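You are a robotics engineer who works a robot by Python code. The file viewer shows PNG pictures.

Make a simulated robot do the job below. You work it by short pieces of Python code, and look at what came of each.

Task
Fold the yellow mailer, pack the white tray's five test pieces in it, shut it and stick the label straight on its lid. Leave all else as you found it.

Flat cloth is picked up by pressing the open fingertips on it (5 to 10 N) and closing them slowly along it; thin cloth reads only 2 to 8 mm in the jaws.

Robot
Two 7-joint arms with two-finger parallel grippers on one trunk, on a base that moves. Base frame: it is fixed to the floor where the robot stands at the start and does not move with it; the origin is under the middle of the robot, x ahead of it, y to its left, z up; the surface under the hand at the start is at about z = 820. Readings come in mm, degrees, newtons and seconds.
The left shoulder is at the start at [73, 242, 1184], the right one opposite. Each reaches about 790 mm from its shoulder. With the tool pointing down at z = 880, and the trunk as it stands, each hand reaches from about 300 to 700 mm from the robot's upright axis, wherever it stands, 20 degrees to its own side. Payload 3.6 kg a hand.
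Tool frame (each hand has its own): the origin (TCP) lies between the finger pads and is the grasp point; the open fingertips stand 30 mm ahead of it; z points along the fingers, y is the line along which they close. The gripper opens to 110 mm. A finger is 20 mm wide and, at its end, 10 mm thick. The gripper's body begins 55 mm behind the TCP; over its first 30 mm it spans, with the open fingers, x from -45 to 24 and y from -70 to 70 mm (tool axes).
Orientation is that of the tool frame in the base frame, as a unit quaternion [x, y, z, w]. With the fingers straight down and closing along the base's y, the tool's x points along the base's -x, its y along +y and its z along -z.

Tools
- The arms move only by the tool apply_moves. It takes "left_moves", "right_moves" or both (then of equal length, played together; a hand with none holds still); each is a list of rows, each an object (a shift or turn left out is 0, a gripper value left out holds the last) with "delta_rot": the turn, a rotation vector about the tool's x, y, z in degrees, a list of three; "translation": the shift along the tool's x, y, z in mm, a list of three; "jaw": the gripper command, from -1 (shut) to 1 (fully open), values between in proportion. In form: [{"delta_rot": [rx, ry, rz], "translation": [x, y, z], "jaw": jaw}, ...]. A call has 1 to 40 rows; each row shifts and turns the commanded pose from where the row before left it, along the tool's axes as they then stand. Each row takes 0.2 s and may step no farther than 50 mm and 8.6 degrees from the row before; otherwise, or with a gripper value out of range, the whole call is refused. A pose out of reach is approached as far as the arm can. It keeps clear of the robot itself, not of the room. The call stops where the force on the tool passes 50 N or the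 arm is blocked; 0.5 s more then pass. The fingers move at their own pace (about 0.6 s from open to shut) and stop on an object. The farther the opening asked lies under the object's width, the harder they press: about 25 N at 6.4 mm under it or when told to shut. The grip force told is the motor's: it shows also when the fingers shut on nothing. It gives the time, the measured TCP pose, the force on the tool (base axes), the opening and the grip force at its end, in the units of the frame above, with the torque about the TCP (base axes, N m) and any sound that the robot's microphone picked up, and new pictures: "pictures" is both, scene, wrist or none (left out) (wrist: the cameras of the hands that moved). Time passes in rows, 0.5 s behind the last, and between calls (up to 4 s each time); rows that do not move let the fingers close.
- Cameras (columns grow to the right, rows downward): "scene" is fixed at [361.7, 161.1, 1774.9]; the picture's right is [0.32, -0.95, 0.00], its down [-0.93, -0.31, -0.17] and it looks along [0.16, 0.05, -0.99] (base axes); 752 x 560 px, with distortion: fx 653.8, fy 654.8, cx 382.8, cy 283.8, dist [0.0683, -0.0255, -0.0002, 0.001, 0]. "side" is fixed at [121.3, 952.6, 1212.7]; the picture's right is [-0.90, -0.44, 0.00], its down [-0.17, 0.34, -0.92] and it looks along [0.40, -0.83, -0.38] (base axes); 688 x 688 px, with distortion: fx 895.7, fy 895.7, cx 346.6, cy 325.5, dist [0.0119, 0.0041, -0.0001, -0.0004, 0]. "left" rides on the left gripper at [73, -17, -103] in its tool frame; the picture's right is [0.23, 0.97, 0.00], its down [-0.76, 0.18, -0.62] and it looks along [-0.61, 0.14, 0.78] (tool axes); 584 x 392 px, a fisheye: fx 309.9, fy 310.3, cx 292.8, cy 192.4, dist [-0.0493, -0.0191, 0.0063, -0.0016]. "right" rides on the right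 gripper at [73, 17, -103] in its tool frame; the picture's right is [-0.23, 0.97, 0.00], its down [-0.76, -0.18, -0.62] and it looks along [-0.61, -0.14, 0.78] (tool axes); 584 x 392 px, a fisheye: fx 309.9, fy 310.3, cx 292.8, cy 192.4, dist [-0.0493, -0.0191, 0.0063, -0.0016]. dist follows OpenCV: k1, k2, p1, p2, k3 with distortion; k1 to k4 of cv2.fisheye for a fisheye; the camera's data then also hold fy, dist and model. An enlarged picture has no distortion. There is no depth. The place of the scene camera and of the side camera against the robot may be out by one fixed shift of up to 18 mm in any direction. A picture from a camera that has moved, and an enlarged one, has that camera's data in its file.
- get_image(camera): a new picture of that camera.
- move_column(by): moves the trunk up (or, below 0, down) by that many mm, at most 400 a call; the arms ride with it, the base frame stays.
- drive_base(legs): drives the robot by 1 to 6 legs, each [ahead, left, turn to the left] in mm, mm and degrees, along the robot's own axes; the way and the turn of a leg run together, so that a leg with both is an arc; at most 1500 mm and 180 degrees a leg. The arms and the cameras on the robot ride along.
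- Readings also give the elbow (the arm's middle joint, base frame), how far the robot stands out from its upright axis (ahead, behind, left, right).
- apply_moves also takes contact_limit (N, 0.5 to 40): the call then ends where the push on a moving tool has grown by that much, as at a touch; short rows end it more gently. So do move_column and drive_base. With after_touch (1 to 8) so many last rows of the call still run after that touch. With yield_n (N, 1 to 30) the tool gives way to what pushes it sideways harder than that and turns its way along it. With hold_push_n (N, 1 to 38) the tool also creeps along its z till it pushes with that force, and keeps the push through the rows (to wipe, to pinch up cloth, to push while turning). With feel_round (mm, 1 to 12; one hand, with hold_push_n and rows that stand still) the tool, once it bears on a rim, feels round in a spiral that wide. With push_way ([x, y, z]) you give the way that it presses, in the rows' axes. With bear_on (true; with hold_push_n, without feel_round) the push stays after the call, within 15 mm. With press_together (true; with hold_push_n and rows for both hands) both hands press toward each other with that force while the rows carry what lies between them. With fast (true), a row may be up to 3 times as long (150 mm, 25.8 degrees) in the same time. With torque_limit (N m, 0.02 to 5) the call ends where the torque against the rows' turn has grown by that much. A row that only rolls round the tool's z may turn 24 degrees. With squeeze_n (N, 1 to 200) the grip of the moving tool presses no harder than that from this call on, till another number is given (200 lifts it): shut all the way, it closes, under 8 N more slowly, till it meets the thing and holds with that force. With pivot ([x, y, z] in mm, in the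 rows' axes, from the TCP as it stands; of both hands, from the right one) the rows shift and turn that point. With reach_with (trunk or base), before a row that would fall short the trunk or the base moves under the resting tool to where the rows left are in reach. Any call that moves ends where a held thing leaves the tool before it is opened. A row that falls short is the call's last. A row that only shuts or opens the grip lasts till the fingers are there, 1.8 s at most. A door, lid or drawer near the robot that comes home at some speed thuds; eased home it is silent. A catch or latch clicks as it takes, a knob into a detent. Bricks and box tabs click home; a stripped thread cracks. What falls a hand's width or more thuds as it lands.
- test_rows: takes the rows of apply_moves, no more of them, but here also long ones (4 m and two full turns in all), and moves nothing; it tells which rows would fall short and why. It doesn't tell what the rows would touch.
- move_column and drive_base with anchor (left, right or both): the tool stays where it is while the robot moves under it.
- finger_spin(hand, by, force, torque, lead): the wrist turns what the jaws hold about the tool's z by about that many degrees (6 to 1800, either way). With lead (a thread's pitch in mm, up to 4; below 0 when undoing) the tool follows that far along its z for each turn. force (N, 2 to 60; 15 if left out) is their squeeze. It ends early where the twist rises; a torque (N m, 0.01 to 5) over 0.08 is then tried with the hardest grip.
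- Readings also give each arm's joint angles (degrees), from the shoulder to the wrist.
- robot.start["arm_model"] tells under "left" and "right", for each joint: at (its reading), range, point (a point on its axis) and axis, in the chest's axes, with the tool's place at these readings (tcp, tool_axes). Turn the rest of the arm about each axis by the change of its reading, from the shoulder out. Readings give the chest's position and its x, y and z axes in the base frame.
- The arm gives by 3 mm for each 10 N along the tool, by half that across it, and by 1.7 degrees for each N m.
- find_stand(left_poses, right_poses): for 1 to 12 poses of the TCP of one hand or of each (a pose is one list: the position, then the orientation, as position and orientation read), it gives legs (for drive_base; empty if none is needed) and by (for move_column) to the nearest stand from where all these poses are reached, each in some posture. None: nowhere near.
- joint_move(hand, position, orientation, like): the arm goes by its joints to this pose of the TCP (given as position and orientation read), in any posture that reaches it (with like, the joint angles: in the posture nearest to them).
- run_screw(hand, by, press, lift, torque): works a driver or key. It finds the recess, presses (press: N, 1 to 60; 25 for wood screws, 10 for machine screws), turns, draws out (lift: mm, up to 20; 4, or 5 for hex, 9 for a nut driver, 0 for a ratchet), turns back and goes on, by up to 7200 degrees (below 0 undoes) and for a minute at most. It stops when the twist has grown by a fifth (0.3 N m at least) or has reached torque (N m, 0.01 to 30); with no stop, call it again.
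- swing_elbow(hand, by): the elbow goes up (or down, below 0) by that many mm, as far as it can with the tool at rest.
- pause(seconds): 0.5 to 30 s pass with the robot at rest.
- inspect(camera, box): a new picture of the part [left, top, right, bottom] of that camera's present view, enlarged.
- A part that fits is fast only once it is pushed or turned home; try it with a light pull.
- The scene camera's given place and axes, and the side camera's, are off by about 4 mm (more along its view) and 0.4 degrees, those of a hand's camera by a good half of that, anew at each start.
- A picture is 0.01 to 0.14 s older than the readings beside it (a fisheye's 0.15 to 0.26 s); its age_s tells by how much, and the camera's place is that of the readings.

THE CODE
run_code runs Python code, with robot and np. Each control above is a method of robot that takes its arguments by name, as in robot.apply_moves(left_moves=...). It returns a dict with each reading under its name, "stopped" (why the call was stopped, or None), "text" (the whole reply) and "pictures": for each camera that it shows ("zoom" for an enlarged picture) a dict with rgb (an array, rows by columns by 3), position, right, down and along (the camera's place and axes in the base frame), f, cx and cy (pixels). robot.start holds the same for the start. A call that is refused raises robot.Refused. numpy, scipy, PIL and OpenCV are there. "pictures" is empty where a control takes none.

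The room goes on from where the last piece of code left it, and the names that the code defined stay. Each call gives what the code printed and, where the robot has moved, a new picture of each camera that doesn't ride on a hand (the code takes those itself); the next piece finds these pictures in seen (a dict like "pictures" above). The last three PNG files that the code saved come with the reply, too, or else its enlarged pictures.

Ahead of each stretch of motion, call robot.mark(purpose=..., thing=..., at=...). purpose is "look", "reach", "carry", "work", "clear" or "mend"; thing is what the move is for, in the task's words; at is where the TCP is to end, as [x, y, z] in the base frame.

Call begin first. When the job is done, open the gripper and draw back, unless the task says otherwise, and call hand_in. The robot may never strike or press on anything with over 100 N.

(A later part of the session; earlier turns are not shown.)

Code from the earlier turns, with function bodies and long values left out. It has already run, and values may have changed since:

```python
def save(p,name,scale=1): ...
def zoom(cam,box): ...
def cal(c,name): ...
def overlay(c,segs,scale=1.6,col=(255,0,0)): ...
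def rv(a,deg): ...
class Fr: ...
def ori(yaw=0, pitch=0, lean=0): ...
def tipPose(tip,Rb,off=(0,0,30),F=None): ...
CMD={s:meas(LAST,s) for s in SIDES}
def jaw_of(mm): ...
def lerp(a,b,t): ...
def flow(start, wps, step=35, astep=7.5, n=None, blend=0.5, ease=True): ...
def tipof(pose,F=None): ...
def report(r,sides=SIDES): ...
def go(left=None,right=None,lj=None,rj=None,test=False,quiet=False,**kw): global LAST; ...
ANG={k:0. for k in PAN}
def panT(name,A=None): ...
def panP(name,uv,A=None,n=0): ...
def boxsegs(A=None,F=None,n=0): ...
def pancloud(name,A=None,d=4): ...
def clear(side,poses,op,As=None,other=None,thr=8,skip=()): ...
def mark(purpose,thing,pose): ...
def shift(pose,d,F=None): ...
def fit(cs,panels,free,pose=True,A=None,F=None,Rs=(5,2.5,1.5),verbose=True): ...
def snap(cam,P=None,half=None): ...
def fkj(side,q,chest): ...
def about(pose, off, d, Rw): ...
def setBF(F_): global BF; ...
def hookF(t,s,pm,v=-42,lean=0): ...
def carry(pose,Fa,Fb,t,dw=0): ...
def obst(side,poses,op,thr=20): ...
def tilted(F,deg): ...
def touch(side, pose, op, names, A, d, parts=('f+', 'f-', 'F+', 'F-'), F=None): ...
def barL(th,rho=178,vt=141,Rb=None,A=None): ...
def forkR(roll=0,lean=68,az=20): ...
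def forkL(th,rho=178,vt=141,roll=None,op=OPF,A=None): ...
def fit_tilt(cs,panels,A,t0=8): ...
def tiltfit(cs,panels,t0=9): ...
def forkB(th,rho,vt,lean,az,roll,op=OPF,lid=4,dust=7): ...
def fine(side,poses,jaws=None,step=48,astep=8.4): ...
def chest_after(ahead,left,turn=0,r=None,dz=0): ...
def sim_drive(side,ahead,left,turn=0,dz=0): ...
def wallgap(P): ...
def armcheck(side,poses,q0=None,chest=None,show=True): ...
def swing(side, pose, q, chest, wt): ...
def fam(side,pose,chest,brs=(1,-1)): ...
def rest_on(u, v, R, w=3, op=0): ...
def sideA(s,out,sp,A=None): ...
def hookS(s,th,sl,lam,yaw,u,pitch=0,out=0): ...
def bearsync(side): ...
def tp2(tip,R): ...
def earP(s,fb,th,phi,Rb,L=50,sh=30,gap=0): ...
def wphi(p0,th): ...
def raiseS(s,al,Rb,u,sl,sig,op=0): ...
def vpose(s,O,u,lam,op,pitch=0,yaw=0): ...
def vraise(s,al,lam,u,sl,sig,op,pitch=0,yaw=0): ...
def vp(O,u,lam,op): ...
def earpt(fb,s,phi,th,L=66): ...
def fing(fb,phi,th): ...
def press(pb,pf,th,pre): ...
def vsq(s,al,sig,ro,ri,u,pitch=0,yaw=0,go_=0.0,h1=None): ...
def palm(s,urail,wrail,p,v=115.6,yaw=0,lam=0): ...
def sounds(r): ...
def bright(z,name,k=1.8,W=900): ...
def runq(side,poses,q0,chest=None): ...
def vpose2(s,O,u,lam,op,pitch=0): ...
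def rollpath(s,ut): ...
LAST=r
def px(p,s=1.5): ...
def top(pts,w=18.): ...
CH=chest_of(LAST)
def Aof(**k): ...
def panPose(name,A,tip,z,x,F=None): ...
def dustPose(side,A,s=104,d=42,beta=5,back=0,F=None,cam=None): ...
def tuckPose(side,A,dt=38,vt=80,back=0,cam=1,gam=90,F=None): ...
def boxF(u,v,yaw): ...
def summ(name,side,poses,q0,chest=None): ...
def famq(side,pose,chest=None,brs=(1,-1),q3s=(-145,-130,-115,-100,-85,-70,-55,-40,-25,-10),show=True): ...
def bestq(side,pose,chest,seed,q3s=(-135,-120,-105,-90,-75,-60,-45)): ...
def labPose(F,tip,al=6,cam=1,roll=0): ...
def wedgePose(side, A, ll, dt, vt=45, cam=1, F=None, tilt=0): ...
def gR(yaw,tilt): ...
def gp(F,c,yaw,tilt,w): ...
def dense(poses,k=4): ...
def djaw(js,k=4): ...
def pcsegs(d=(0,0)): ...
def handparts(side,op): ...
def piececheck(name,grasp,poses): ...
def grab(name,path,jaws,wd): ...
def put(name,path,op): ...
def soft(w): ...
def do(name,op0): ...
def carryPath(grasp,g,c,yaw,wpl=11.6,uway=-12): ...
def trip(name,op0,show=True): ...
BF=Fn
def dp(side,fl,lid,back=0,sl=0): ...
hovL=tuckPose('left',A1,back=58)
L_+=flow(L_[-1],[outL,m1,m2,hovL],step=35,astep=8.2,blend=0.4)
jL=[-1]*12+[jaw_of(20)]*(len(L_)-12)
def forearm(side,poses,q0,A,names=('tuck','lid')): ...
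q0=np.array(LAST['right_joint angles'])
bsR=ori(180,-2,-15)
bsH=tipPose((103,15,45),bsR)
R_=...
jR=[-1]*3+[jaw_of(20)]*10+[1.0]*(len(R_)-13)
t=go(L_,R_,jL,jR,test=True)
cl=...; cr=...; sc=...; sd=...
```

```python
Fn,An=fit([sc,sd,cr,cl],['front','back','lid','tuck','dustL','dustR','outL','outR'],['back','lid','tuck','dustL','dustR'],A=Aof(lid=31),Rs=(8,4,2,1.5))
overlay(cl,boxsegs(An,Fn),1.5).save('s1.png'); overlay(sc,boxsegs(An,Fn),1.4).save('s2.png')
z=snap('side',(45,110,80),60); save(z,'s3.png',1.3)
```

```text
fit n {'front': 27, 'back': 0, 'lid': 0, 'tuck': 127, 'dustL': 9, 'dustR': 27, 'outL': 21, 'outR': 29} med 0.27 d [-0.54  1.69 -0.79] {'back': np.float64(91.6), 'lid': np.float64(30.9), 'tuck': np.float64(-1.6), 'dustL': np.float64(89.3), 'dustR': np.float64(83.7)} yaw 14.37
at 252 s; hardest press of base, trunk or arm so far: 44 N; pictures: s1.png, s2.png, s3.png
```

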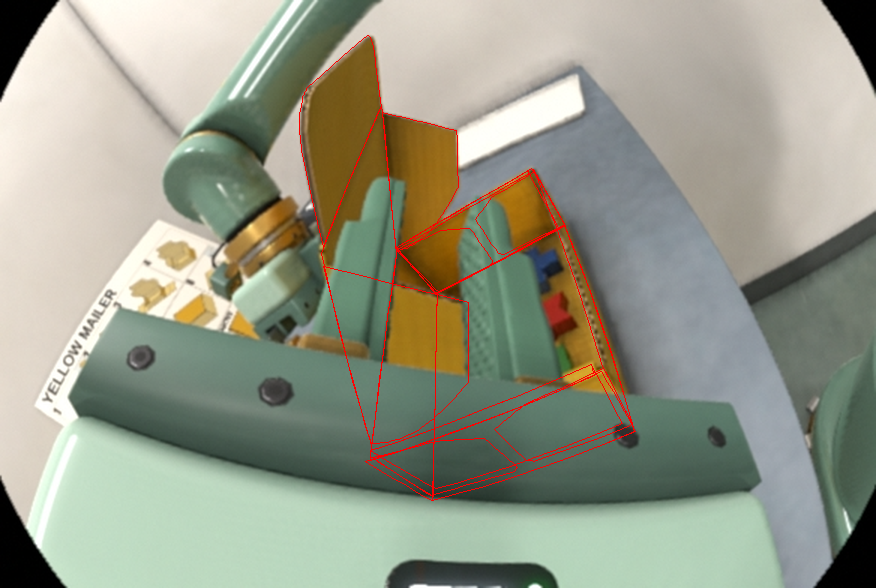

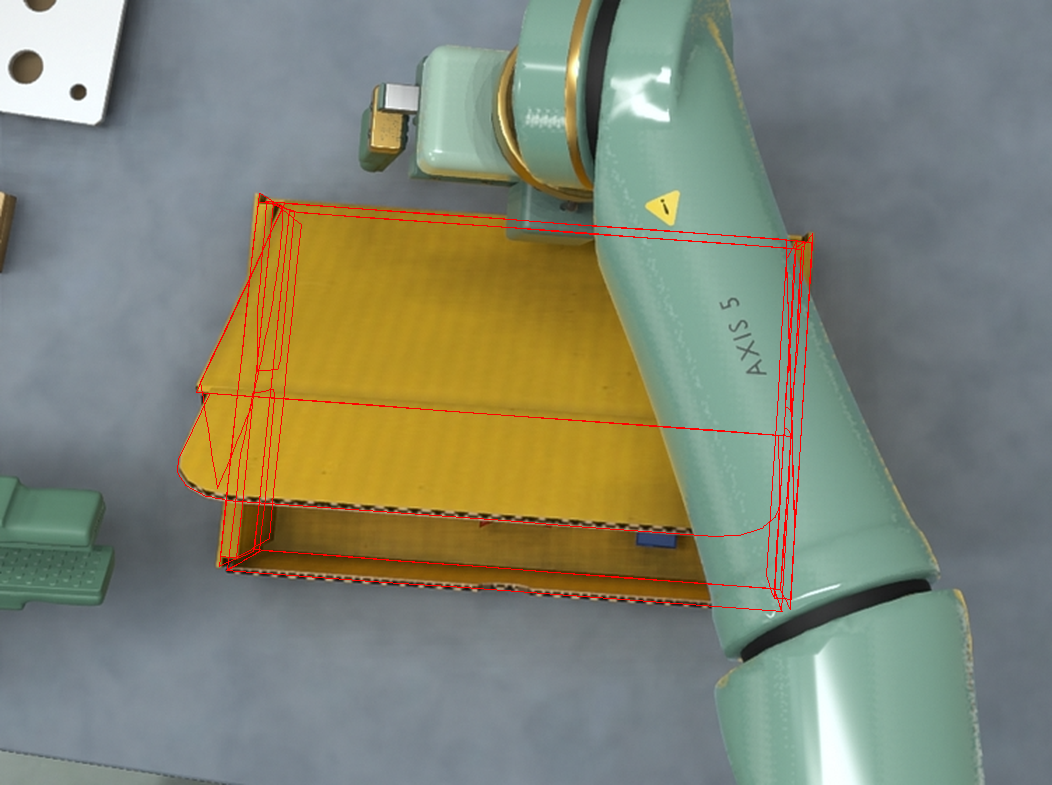

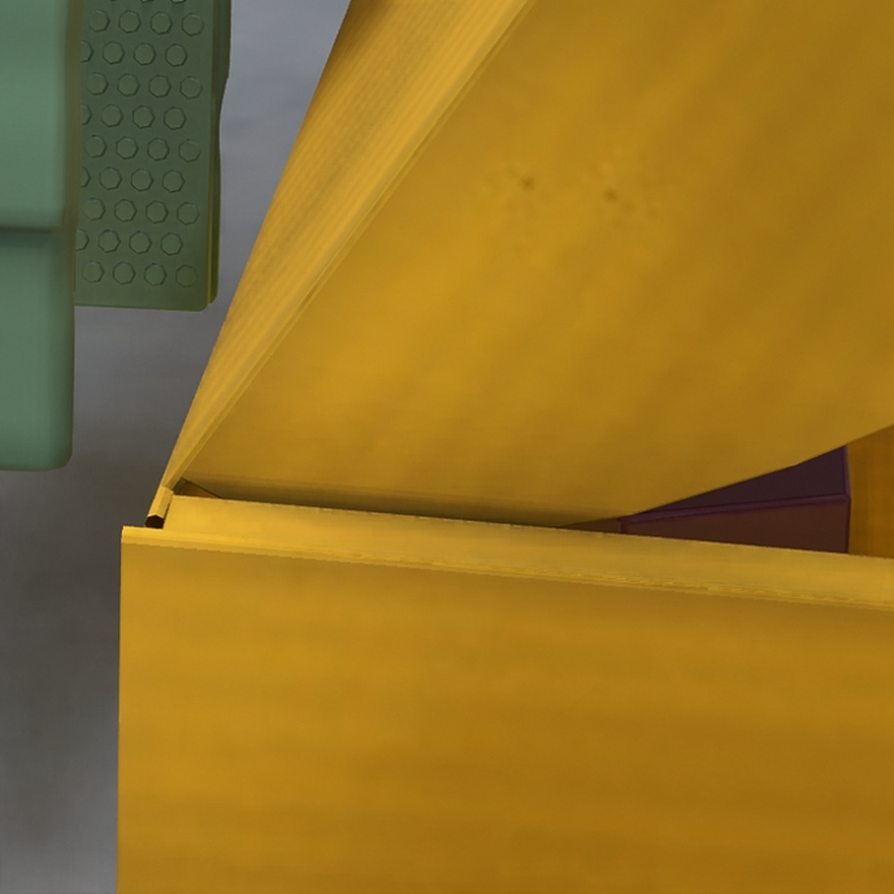

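```python
BF=Fn; ANG.update(back=91.6,lid=30.9,tuck=-1.0,dustL=89,dustR=87)
z=cal(zoom('left',[250,105,370,185]),'left'); save(z,'s1.png',1.5)
z=cal(zoom('right',[480,120,584,290]),'right'); save(z,'s2.png',1.5)
Fl,Al=fit([cl],['front','lid','tuck','dustL','dustR','outR'],['lid'])
print('tuck end by left cam',BF.inv(Fl.P(panP('tuck',(297.5+44,100),Al))).round(1),'model',panP('tuck',(297.5+44,100)).round(1))
Fr_,Ar=fit([cr],['back','outR'],[]) 
```

```text
fit n {'front': 0, 'lid': 0, 'tuck': 47, 'dustL': 3, 'dustR': 23, 'outR': 11} med 0.24 d [-0.12 -1.48 -0.16] {'lid': np.float64(30.6)} yaw 14.21
tuck end by left cam [-28.   98.6 237. ] model [-28.9 100.  236.5]
Traceback (most recent call last):
  File "code177", line 6, in <module>
    Fr_,Ar=fit([cr],['back','outR'],[])
           ~~~^^^^^^^^^^^^^^^^^^^^^^^^^
  File "code25", line 62, in fit
    x0=x.copy(); s_=least_squares(f,x,loss='cauchy',f_scale=0.6); x=s_.x
                    ~~~~~~~~~~~~~^^^^^^^^^^^^^^^^^^^^^^^^^^^^^^^
  File "code25", line 61, in f
    return np.r_[np.concatenate(out),(x-x0)*0.01]
                 ~~~~~~~~~~~~~~^^^^^
ValueError: need at least one array to concatenate
at 252 s; hardest press of base, trunk or arm so far: 44 N; pictures: s1.png, s2.png
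```

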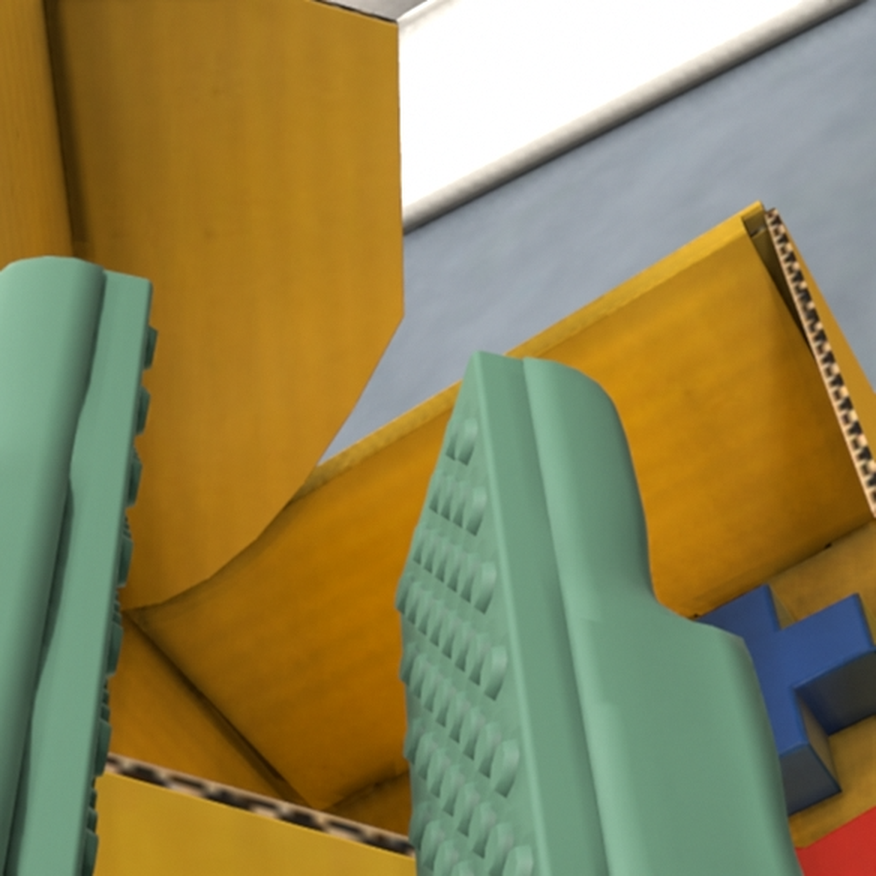

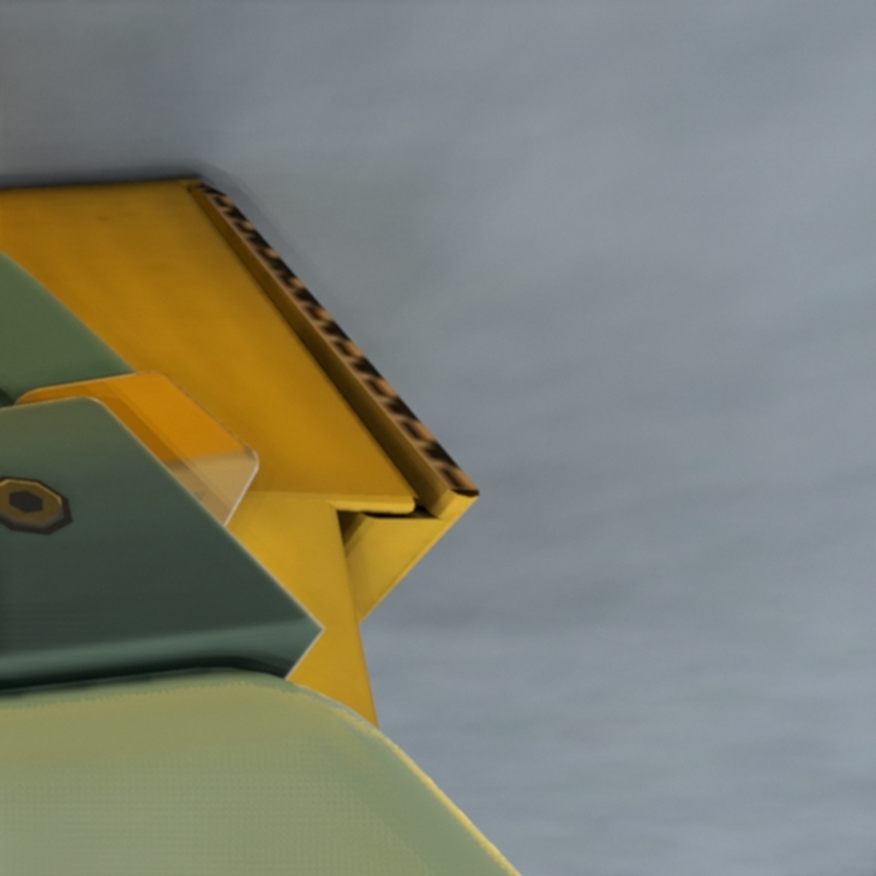

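```python
FL=Fr(BF.P(np.array((0.9,-1.4,0.5))-np.array((2.4,-1.8,0.5))),BF.yaw)
def tp(lid,tk,back=0): return tuckPose('left',Aof(lid=lid,tuck=tk),dt=44,vt=72,back=back,F=FL)
wa=flow(CMD['left'],[tp(32,-1,48),tp(32,-1)],step=25,blend=0.3)
ja=[jaw_of(26)]*len(wa)
clear('left',dense([CMD['left']]+wa),26,thr=12)
LT=[(36,-1),(42,-1),(46,0)]+[(47,a) for a in np.linspace(6,92,12)]
wb=[tp(*x) for x in LT]; wb=soft(wb)
bs=shift(bsH,(88-103+0.4,0,2))
rb=[lerp(bsH,bs,t_) for t_ in (0,0.45,0.85,1)]
clear('left',wb,3,[Aof(lid=a,tuck=b) for a,b in LT+[LT[-1]]],skip=('tuck',),thr=12,other=(bs,110)); obst('left',wb,3,thr=50)
clear('right',[bs],110,Aof(lid=46),thr=12)
q=summ('a','left',wa,np.array(LAST['left_joint angles'])); summ('b','left',wb,q)
t=go(wa+wb,None,test=True)
```

```text
clear left {('tuck', 'f-'): (6.3, 13), ('tuck', 'F-'): (6.3, 19)}
clear left {'hand': (106.1, 0), ('dustL', 'F+'): (0.4, 15), ('dustL', 'f+'): (11.3, 15)}
obst left {}
clear right {('back', 'f+'): (2.4, 0), ('back', 'f-'): (1.7, 0), ('back', 'F+'): (3.1, 0), ('back', 'F-'): (11.9, 0), ('lid', 'f-'): (2.3, 0), ('lid', 'F+'): (4.1, 0), ('lid', 'F-'): (10.6, 0)}
  a          left  n 5 margin   16 wall  999 table  127 err 0.000 maxstep  10 elbow w 181 end [ 52.  34. -51. 101. 138. -45.  92.]
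  b          left  n16 margin   29 wall  999 table   54 err 0.000 maxstep   8 elbow w  78 end [ 24.  14. -23.  98. 120. -73. -10.]
test 21 rows: every row is in reach
at 252 s; hardest press of base, trunk or arm so far: 44 N; pictures: scene, side
```

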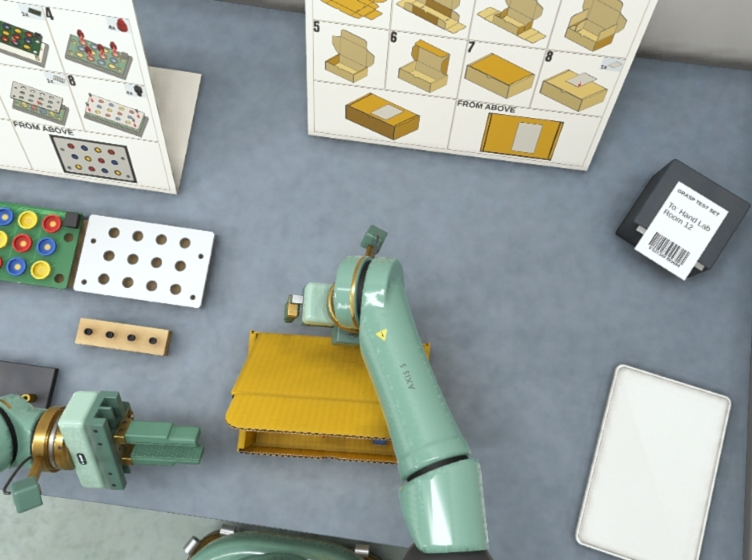

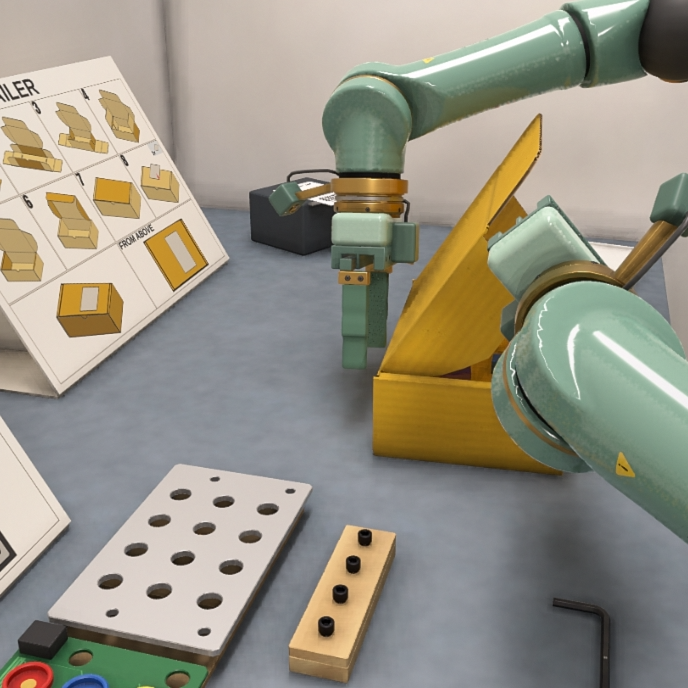

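```python
mark('reach','yellow mailer: tuck flap',wa[-1])
r=go(wa+[wa[-1]]*2,None,ja+[ja[-1],-1]); print(tipof(tuckPose('left',Aof(lid=32,tuck=-1),dt=44,vt=72)).round(1))
cl=snap('left'); overlay(cl,boxsegs(Aof(lid=32)),1.5).save('s1.png')
```

```text
left tip [-32.8  70.3 234.2] err [ 0.7 -2.1 -0.3] 0.3 deg F [ 0.5 -0.3  0.5] T [ 0.01 -0.11  0.07] open 2.3 grip 25.1 q [53.9, 34.5, -53.2, 101.0, 140.2, -43.1, 89.2]
  stopped: None ['time: 253.5', "left joints allow a turn about the tool's z of: [300.0, -100.0]", 'hardest press of base, trunk or arm so far: 44 N', 'stops so far: 2, the hardest at 62 N']
[-32.   72.  234.5]
at 254 s; hardest press of base, trunk or arm so far: 44 N; pictures: scene, side, s1.png
```

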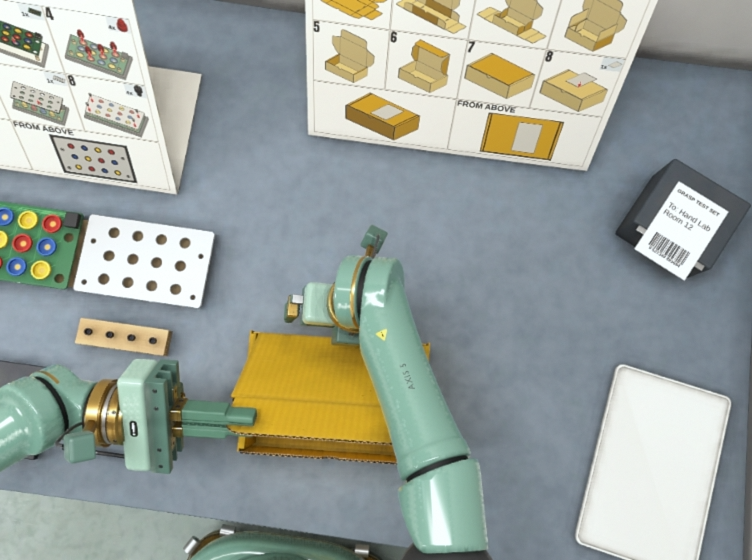

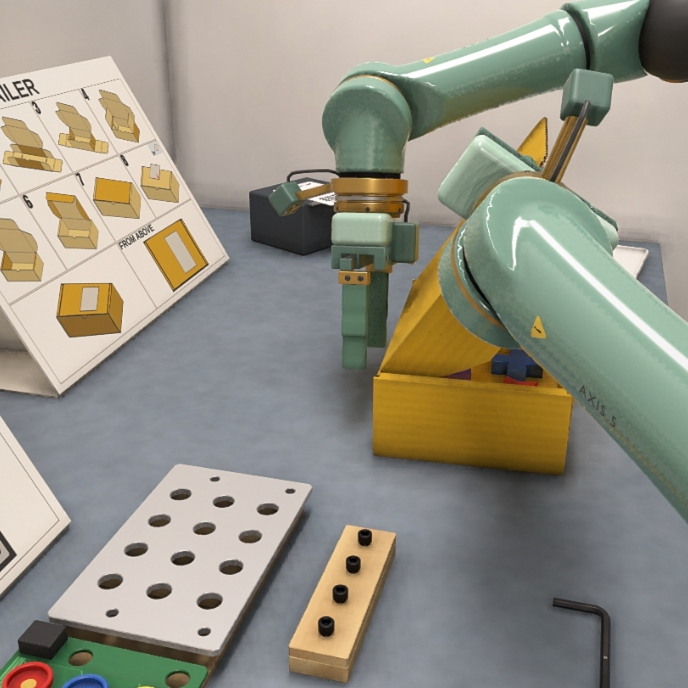

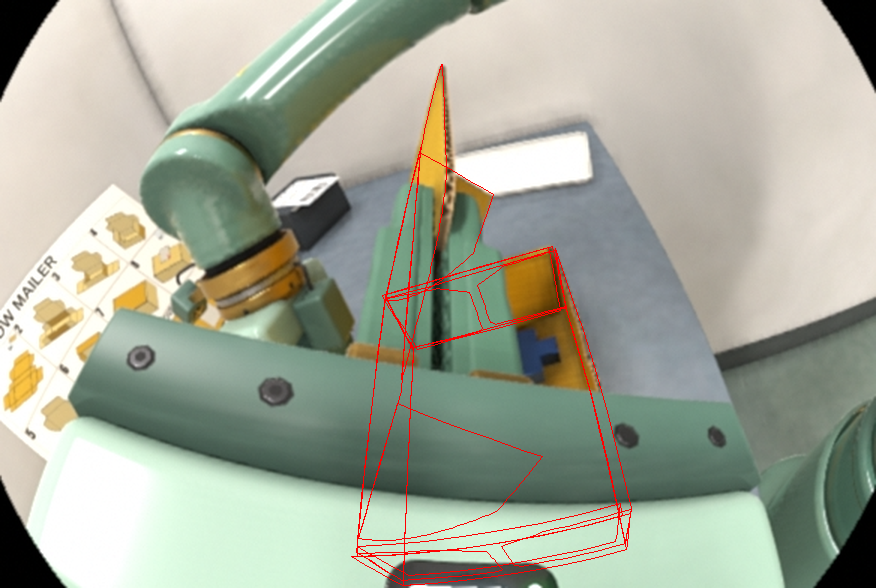

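```python
LT=[(35,-1),(41,-1),(46,0)]+[(47,a) for a in np.linspace(6,89,12)]
wb=soft([tp(*x) for x in LT])
mark('work','yellow mailer: crease the tuck flap',wb[-1])
r=go(wb,rb); print(sounds(r))
A1=Aof(lid=47,tuck=89)
cl=snap('left'); overlay(cl,boxsegs(A1),1.5).save('s1.png'); cr=snap('right'); overlay(cr,boxsegs(A1),1.5).save('s2.png')
sc=snap('scene',(0,0,60),170); overlay(sc,boxsegs(A1),1.4).save('s3.png')
```

```text
left tip [-67.4  70.8 137.7] err [ 1.5 -1.6 -1.6] 0.2 deg F [-0.8  0.   0.3] T [-0.02  0.2  -0.09] open 2.3 grip 25.2 q [27.7, 20.1, -30.5, 98.6, 124.2, -63.9, -12.3]
  right tip [88.4 14.8 44.9] err [-0.5  0.3 -2.1] 0.5 deg F [ 2.   0.8 -0.4] T [-0.03 -0.08 -0.07] open 109.8 grip 0.1 q [95.6, 8.5, -111.9, 44.9, -83.7, 79.3, 2.3]
  stopped: None ['time: 257.0', "left joints allow a turn about the tool's z of: [170.0, -220.0]", "right joints allow a turn about the tool's z of: [170.0, -170.0]", 'hardest press of base, trunk or arm so far: 44 N', 'stops so far: 2, the hardest at 62 N']
[]
at 257 s; hardest press of base, trunk or arm so far: 44 N; pictures: scene, side, s1.png, s2.png, s3.png
```

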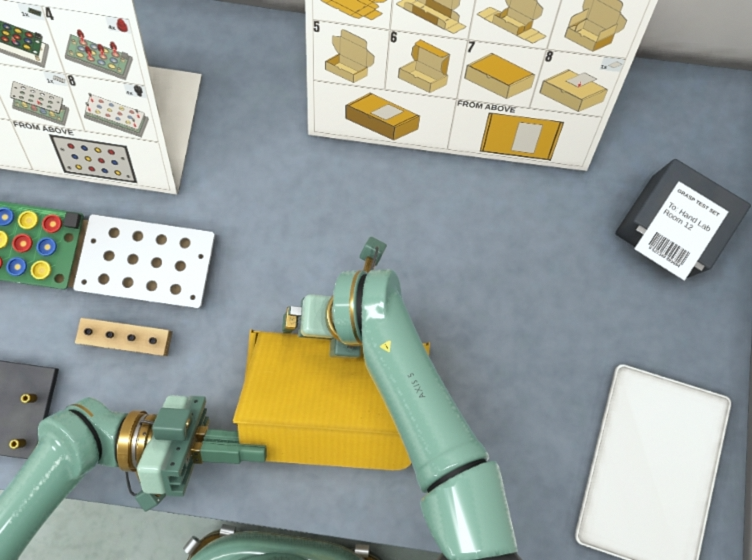

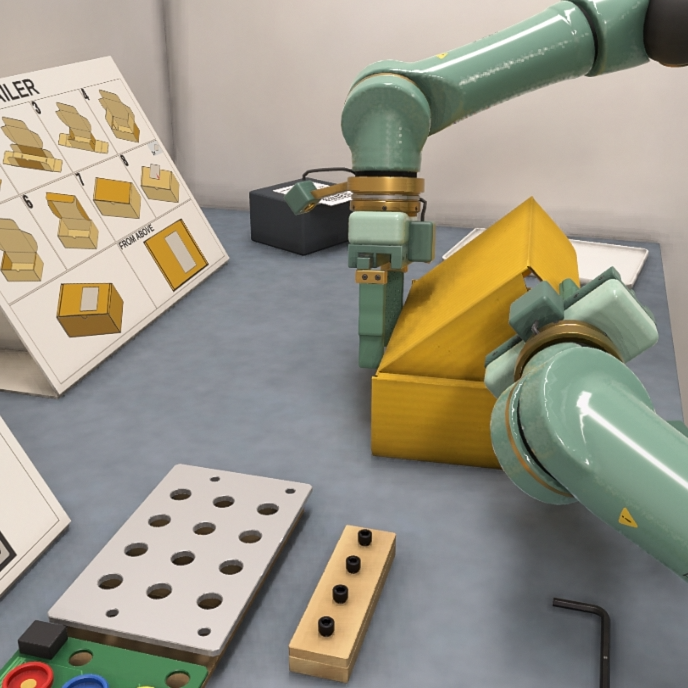

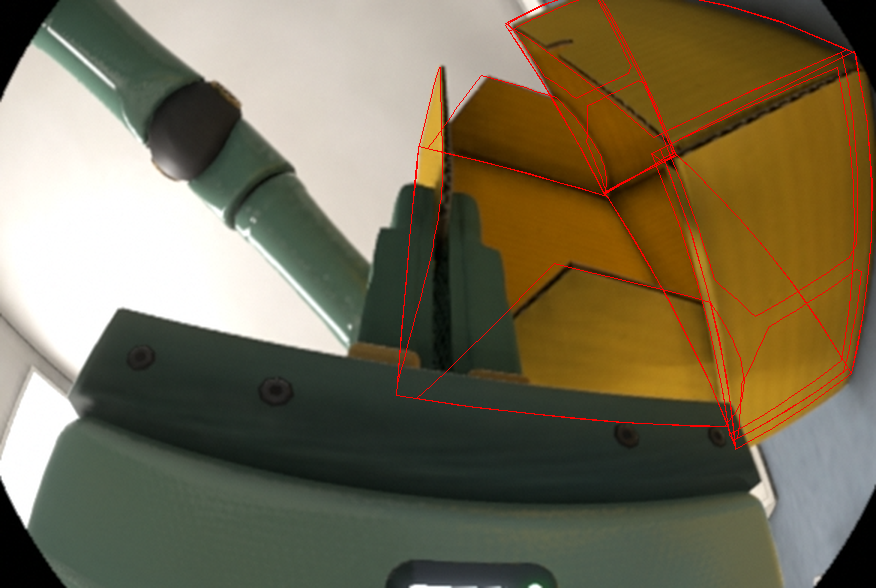

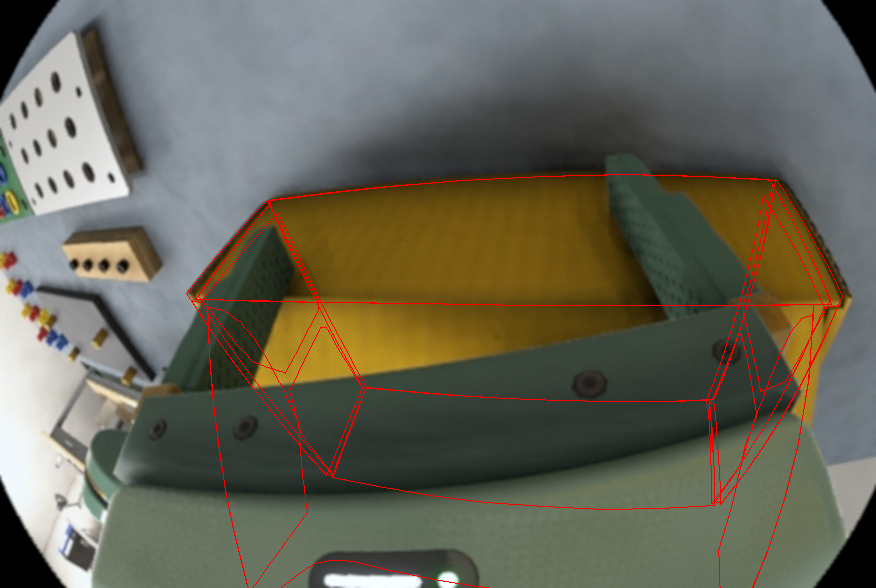

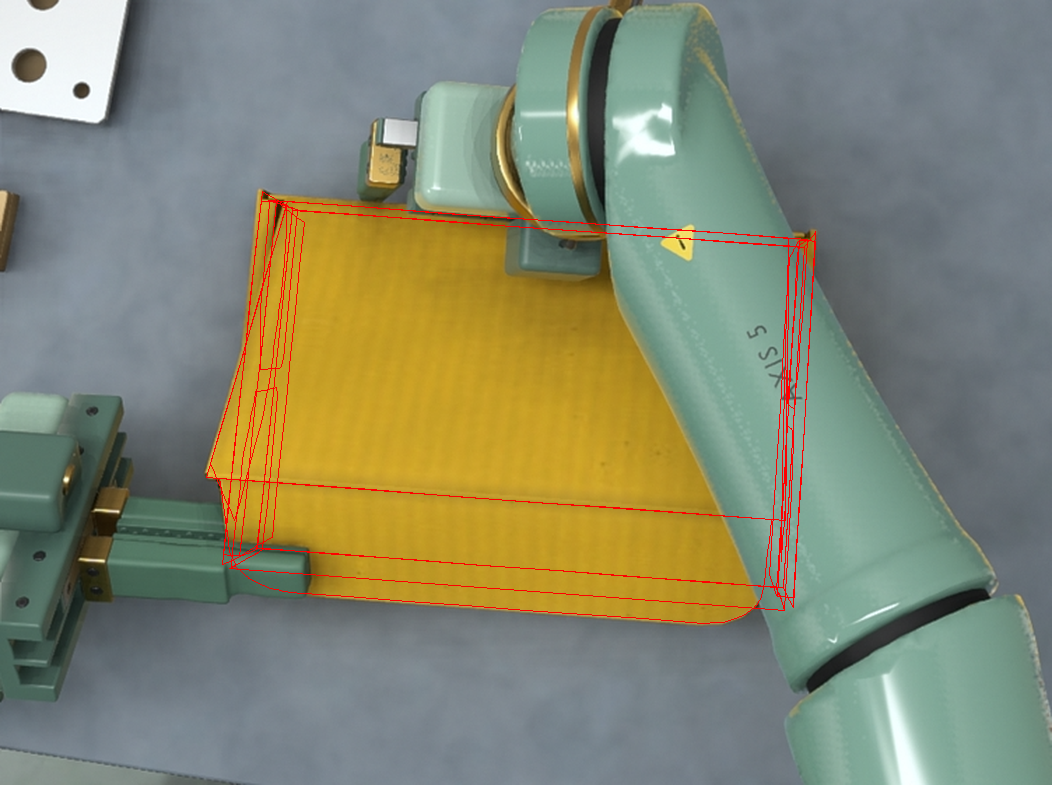

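```python
Fn,An=fit([sc,cl,cr],['front','lid','tuck','dustL','dustR','outL','outR'],['back','lid','tuck','front'],A=A1)
BFold=BF; BF=Fn; ANG.update(back=An['back'],front=An['front']); B_=ANG['back']-90
def Aph(ph,tk): return Aof(lid=ph-(ANG['back']-90),tuck=tk)
def wedge(ph,tk,dt=35,op=58,v=52,lean=12,pmin=3,F=None,gap=0,pfix=None):
    A=Aph(ph,tk); b=panP('tuck',(297.5+dt,v),A,-1.5-gap)
    L=np.linspace(0,140,561); a=np.array([panP('lid',(297.5-l,v),A,-1.5) for l in L[::20]]); a=np.c_[[np.interp(L,L[::20],a[:,k]) for k in range(3)]].T
    i=np.argmin(np.abs(np.linalg.norm(a-b,axis=1)-op)); d=a[i]-b; p=max(pmin,np.degrees(np.arctan2(d[2],d[0]))) if pfix is None else pfix
    R=rv([0,1,0],-p)@gR(-90,lean); n=-panT('tuck',A)[0][:,2]
    b=b+n*max(0,8*(R[:,1]@n))      # the outer edge of the tip touches first on a flat tuck
    return tipPose(b,R,off=(10,-op/2,30),F=F),p,L[i]
rel=[tp(45.5,84),tp(44,79)]; rel+=[rel[-1]]
n_=-panT('tuck',Aof(lid=44,tuck=79))[0][:,2]
o1=shift(rel[-1],n_*32); hovW=shift(wedge(34,43)[0],(0,0,24))
m1=(shift(o1,(0,62,10))[0],lerp(o1,hovW,0.05)[1]); m2=(shift(hovW,(-35,62,8))[0],lerp(o1,hovW,0.72)[1])
wr_=rel+[shift(rel[-1],n_*14),o1]+flow(o1,[m1,m2,hovW],step=35,astep=8.2,blend=0.45,ease=False); wr_=soft(wr_)
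jr_=[-1,-1,jaw_of(14),jaw_of(14)]+[jaw_of(58)]*(len(wr_)-4)
for ph,tk in ((33,38),(33,50),(46,38),(46,50)): clear('left',dense(wr_[4:]),58,Aph(ph,tk),thr=12,other=(CMD['right'],110))
obst('left',wr_,58,thr=40); q=summ('rel','left',wr_,np.array(LAST['left_joint angles']))
WS=[(34,43),(40,48),(46,57),(51,69),(54,82),(56,94),(57.5,104),(58.5,112),(63,112),(68,112)]
ww=[wedge(*x) for x in WS]; print([(round(x[1]),round(x[2])) for x in ww]); ww=[x[0] for x in ww]
clear('left',ww,58,[Aph(*x) for x in WS],thr=8,other=(CMD['right'],110)); summ('wedge','left',ww,q)
t=go(wr_+ww,None,test=True); print(len(wr_),[tuple(int(x) for x in tipof(p)) for p in wr_+ww])
```

```text
fit n {'front': 6, 'lid': 0, 'tuck': 68, 'dustL': 6, 'dustR': 13, 'outL': 28, 'outR': 19} med 0.14 d [ 3.08 -0.03  0.01] {'back': np.float64(91.5), 'lid': np.float64(48.4), 'tuck': np.float64(87.4), 'front': np.float64(84.4)} yaw 14.38
clear left {'hand': (44.1, 55), ('tuck', 'f+'): (5.0, 24)}
clear left {'hand': (44.1, 55), ('tuck', 'f+'): (8.3, 23)}
clear left {'hand': (44.1, 55)}
clear left {('tuck', 'f+'): (6.5, 3), ('tuck', 'F+'): (9.3, 0), 'hand': (44.1, 55)}
obst left {}
  rel        left  n19 margin   28 wall  999 table   63 err 0.000 maxstep   7 elbow w 367 end [  97.    5.  -72.   77.  124. -117.   24.]
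[(3, 26), (3, 27), (3, 29), (3, 33), (3, 39), (5, 46), (6, 53), (5, 58), (10, 58), (15, 58)]
clear left {('tuck', 'f-'): (0.1, 0), 'hand': (42.6, 7), ('lid', 'f+'): (0.1, 5), ('tuck', 'F-'): (6.2, 9)}
  wedge      left  n10 margin   29 wall  999 table  218 err 0.000 maxstep   7 elbow w 286 end [  83.   10.  -82.   96.   93. -101.   27.]
test 29 rows: every row is in reach
19 [(-72, 72, 146), (-72, 72, 152), (-72, 72, 152), (-80, 72, 164), (-91, 72, 179), (-91, 105, 183), (-89, 124, 190), (-85, 124, 198), (-81, 119, 205), (-77, 114, 212), (-72, 109, 219), (-67, 104, 227), (-61, 100, 234), (-55, 93, 240), (-47, 84, 243), (-37, 72, 242), (-25, 57, 239), (-17, 46, 236), (-13, 42, 235), (-13, 42, 211), (-27, 42, 194), (-38, 42, 173), (-43, 42, 154), (-43, 42, 140), (-39, 42, 131), (-35, 42, 125), (-31, 42, 121), (-35, 42, 112), (-38, 42, 103)]
at 257 s; hardest press of base, trunk or arm so far: 44 N; pictures: scene, side
```

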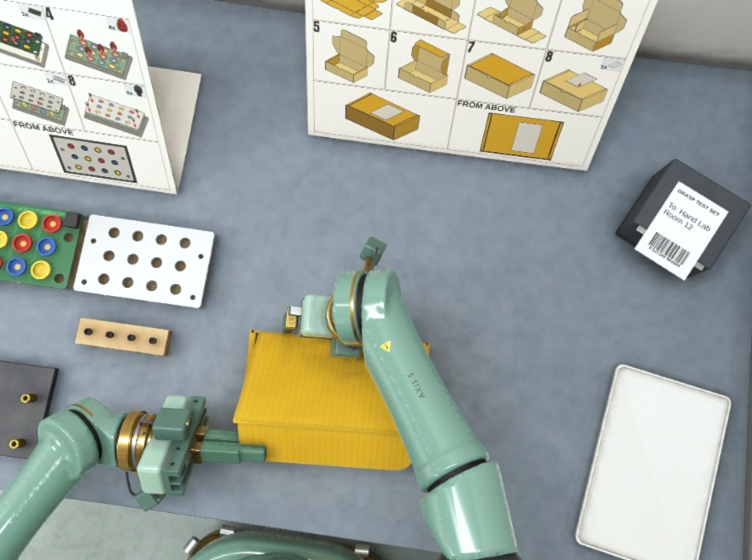

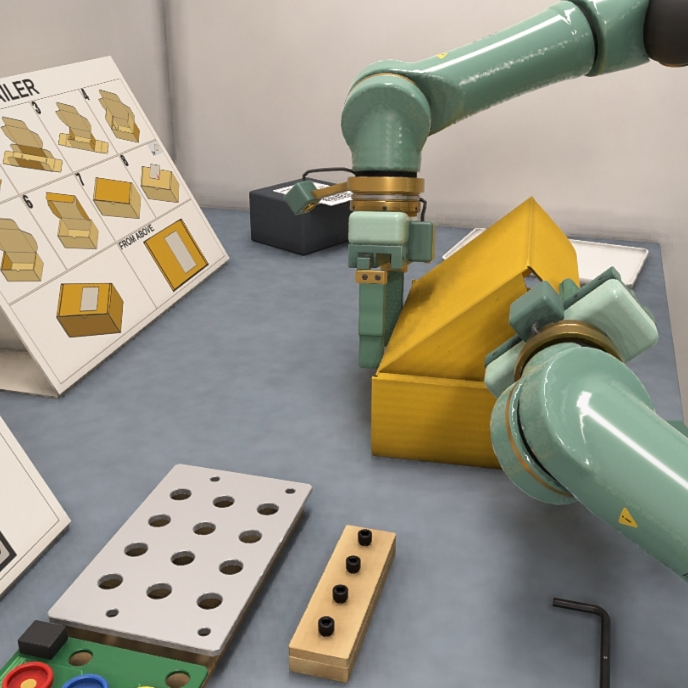

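```python
ANG['front']=87.7
m1=(shift(o1,(0,66,10))[0],lerp(o1,hovW,0.05)[1]); m2=(shift(hovW,(-25,78,22))[0],lerp(o1,hovW,0.66)[1])
wr_=rel+[shift(rel[-1],n_*14),o1]+flow(o1,[m1,m2,hovW],step=35,astep=8.2,blend=0.45,ease=False); wr_=soft(wr_)
jr_=[-1,-1,jaw_of(14),jaw_of(14)]+[jaw_of(58)]*(len(wr_)-4)
for ph,tk in ((32,36),(33,50),(46,38),(46,50)): clear('left',dense(wr_[4:]),58,Aph(ph,tk),thr=12,other=(CMD['right'],110))
t=go(wr_,None,jr_,test=True)
if 'every row' in t['text']:
    mark('reach','yellow mailer: over the lid and tuck flap, to tuck it in',wr_[-1])
    r=go(wr_,None,jr_); report(r,['right'])
    A1=Aph(34,42)
    cl=snap('left'); cr=snap('right'); sd=snap('side',(0,0,120),200); sc=snap('scene',(0,0,60),170)
    Fn,An=fit([sc,sd,cr,cl],['front','lid','tuck','dustL','dustR','outL','outR'],['back','lid','tuck','front'],A=A1,Rs=(10,5,2.5,1.5))
    overlay(cl,boxsegs(An,Fn),1.5).save('s1.png'); overlay(sd,boxsegs(An,Fn),1.4).save('s2.png')
```

```text
clear left {'hand': (44.1, 55), ('tuck', 'f-'): (10.5, 55)}
clear left {'hand': (44.1, 55)}
clear left {'hand': (44.1, 55)}
clear left {('tuck', 'f+'): (6.8, 3), ('tuck', 'F+'): (9.4, 0), 'hand': (44.1, 55)}
test 19 rows: every row is in reach
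  left tip [-10.4  41.6 236.3] err [ 3.  -0.6  0.3] 0.3 deg F [ 0.5 -0.  -0.3] T [-0.05 -0.02  0.03] open 57.9 grip 0.1 q [96.9, 5.3, -71.2, 77.5, 123.6, -117.4, 24.4]
  stopped: None ['time: 261.4', "left joints allow a turn about the tool's z of: [220.0, -190.0]", 'hardest press of base, trunk or arm so far: 44 N', 'stops so far: 2, the hardest at 62 N']
  right tip [85.2 14.7 44.8] err [-0.6  0.2 -2.2] 0.6 deg F [ 1.3  0.4 -0.1] T [ 0.01 -0.01  0.02] open 109.8 grip 0.0 q [95.6, 8.5, -111.9, 44.9, -83.7, 79.4, 2.1]
  stopped: None ['time: 261.4', "left joints allow a turn about the tool's z of: [220.0, -190.0]", 'hardest press of base, trunk or arm so far: 44 N', 'stops so far: 2, the hardest at 62 N']
fit n {'front': 28, 'lid': 0, 'tuck': 88, 'dustL': 8, 'dustR': 10, 'outL': 40, 'outR': 22} med 0.23 d [-2.82  1.19  0.1 ] {'back': np.float64(89.0), 'lid': np.float64(34.7), 'tuck': np.float64(41.6), 'front': np.float64(88.0)} yaw 14.48
at 261 s; hardest press of base, trunk or arm so far: 44 N; pictures: scene, side, s1.png, s2.png
```

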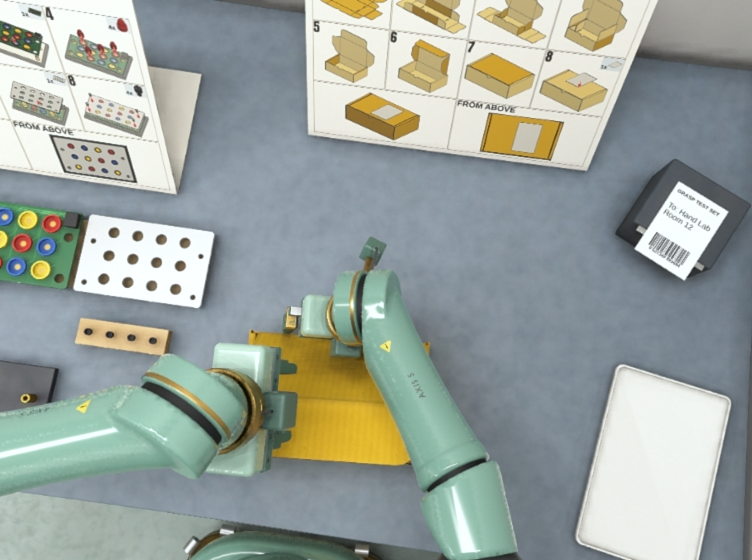

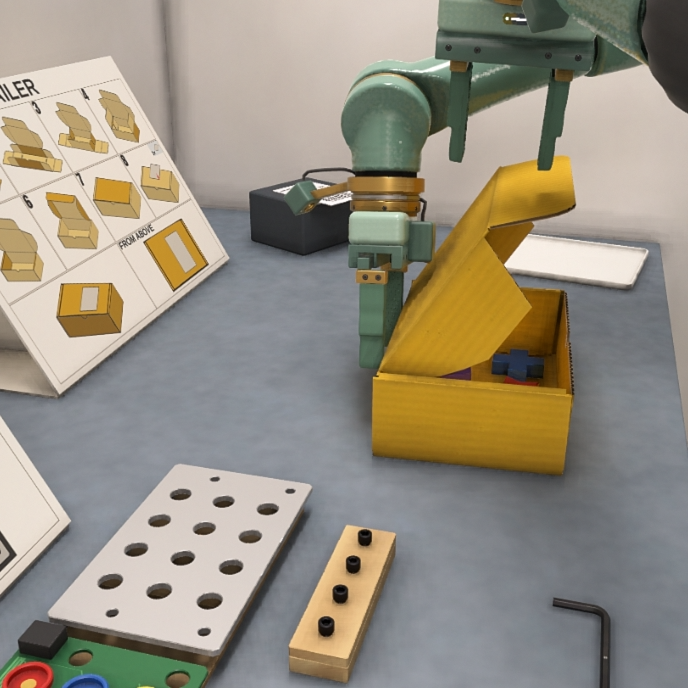

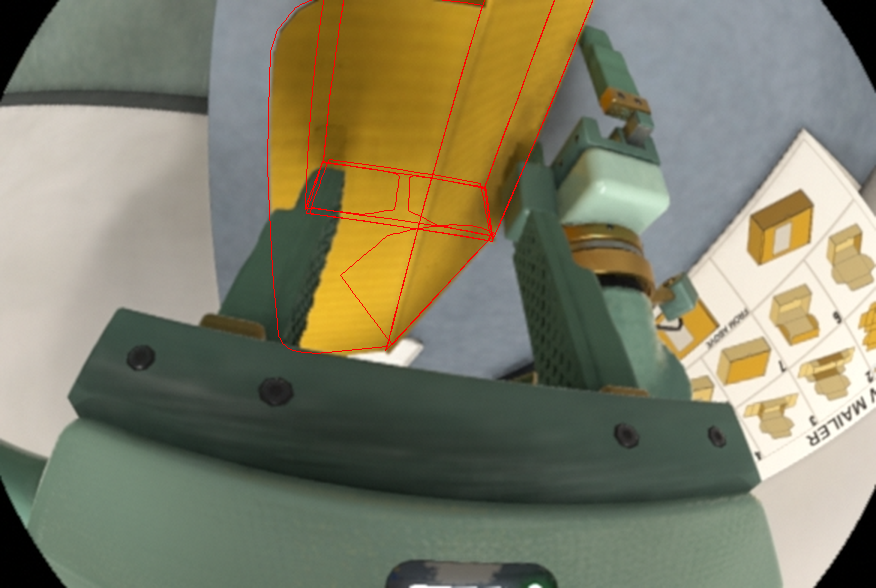

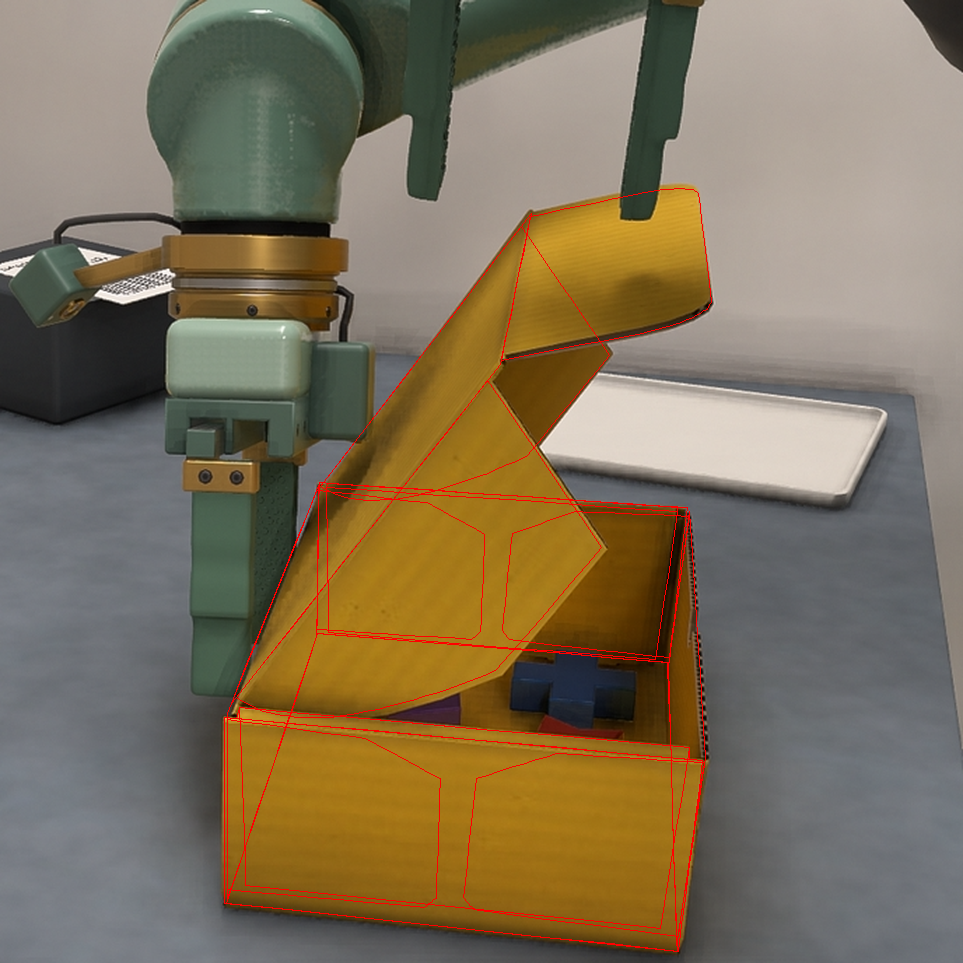

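```python
BF=Fn; ANG.update(back=An['back'],front=An['front'])
FW=Fr(BF.P((-2.0,0,0)),BF.yaw)
WS=[(33.7,41.6),(39,46),(44.5,54),(49,64),(52.5,75),(55,87),(56.5,98),(57.8,106),(58.5,111),(58.7,112)]
ww=[wedge(*x,F=FW)[0] for x in WS]
mark('work','yellow mailer: curl the tuck flap under and lower the lid',ww[-1])
r=go(ww,None); report(r,['right'])
A1=Aph(58.7,112)
cl=snap('left'); cr=snap('right'); sd=snap('side',(0,0,100),170); sc=snap('scene',(0,0,60),170)
Fn,An=fit([sc,sd,cr,cl],['front','lid','tuck','dustL','dustR','outL','outR'],['back','lid','tuck','front'],A=A1,Rs=(8,4,2.5,1.5))
print('tuck tip',panP('tuck',(362.7,0),An,-1.5).round(1),'front top inner',panP('front',(-147.7,0),An,1.5).round(1))
overlay(cl,boxsegs(An,Fn),1.5).save('s1.png'); overlay(sd,boxsegs(An,Fn),1.4).save('s2.png')
```

```text
left tip [-30.8  40.4 121.7] err [-0.2 -1.9  0.7] 0.2 deg F [-4.5  0.   3.8] T [0.05 0.23 0.  ] open 58.9 grip 1.8 q [82.2, 7.7, -74.1, 87.3, 104.9, -109.2, 24.0]
  stopped: None ['time: 263.6', "left joints allow a turn about the tool's z of: [200.0, -200.0]", 'hardest press of base, trunk or arm so far: 44 N', 'stops so far: 2, the hardest at 62 N']
  right tip [88.7 13.5 45.1] err [-0.1  0.2 -1.9] 0.6 deg F [ 3.5  0.1 -0.2] T [-0.06 -0.1  -0.13] open 109.8 grip 0.1 q [95.9, 8.8, -111.9, 45.4, -83.7, 79.2, 2.7]
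  stopped: None ['time: 263.6', "left joints allow a turn about the tool's z of: [200.0, -200.0]", 'hardest press of base, trunk or arm so far: 44 N', 'stops so far: 2, the hardest at 62 N']
fit n {'front': 49, 'lid': 0, 'tuck': 37, 'dustL': 5, 'dustR': 1, 'outL': 45, 'outR': 24} med 0.33 d [ 0.91 -1.32  0.12] {'back': np.float64(90.0), 'lid': np.float64(58.0), 'tuck': np.float64(109.4), 'front': np.float64(88.4)} yaw 14.59
tuck tip [-66.2   0.   88.7] front top inner [-77.    0.   72.7]
at 264 s; hardest press of base, trunk or arm so far: 44 N; pictures: scene, side, s1.png, s2.png
```

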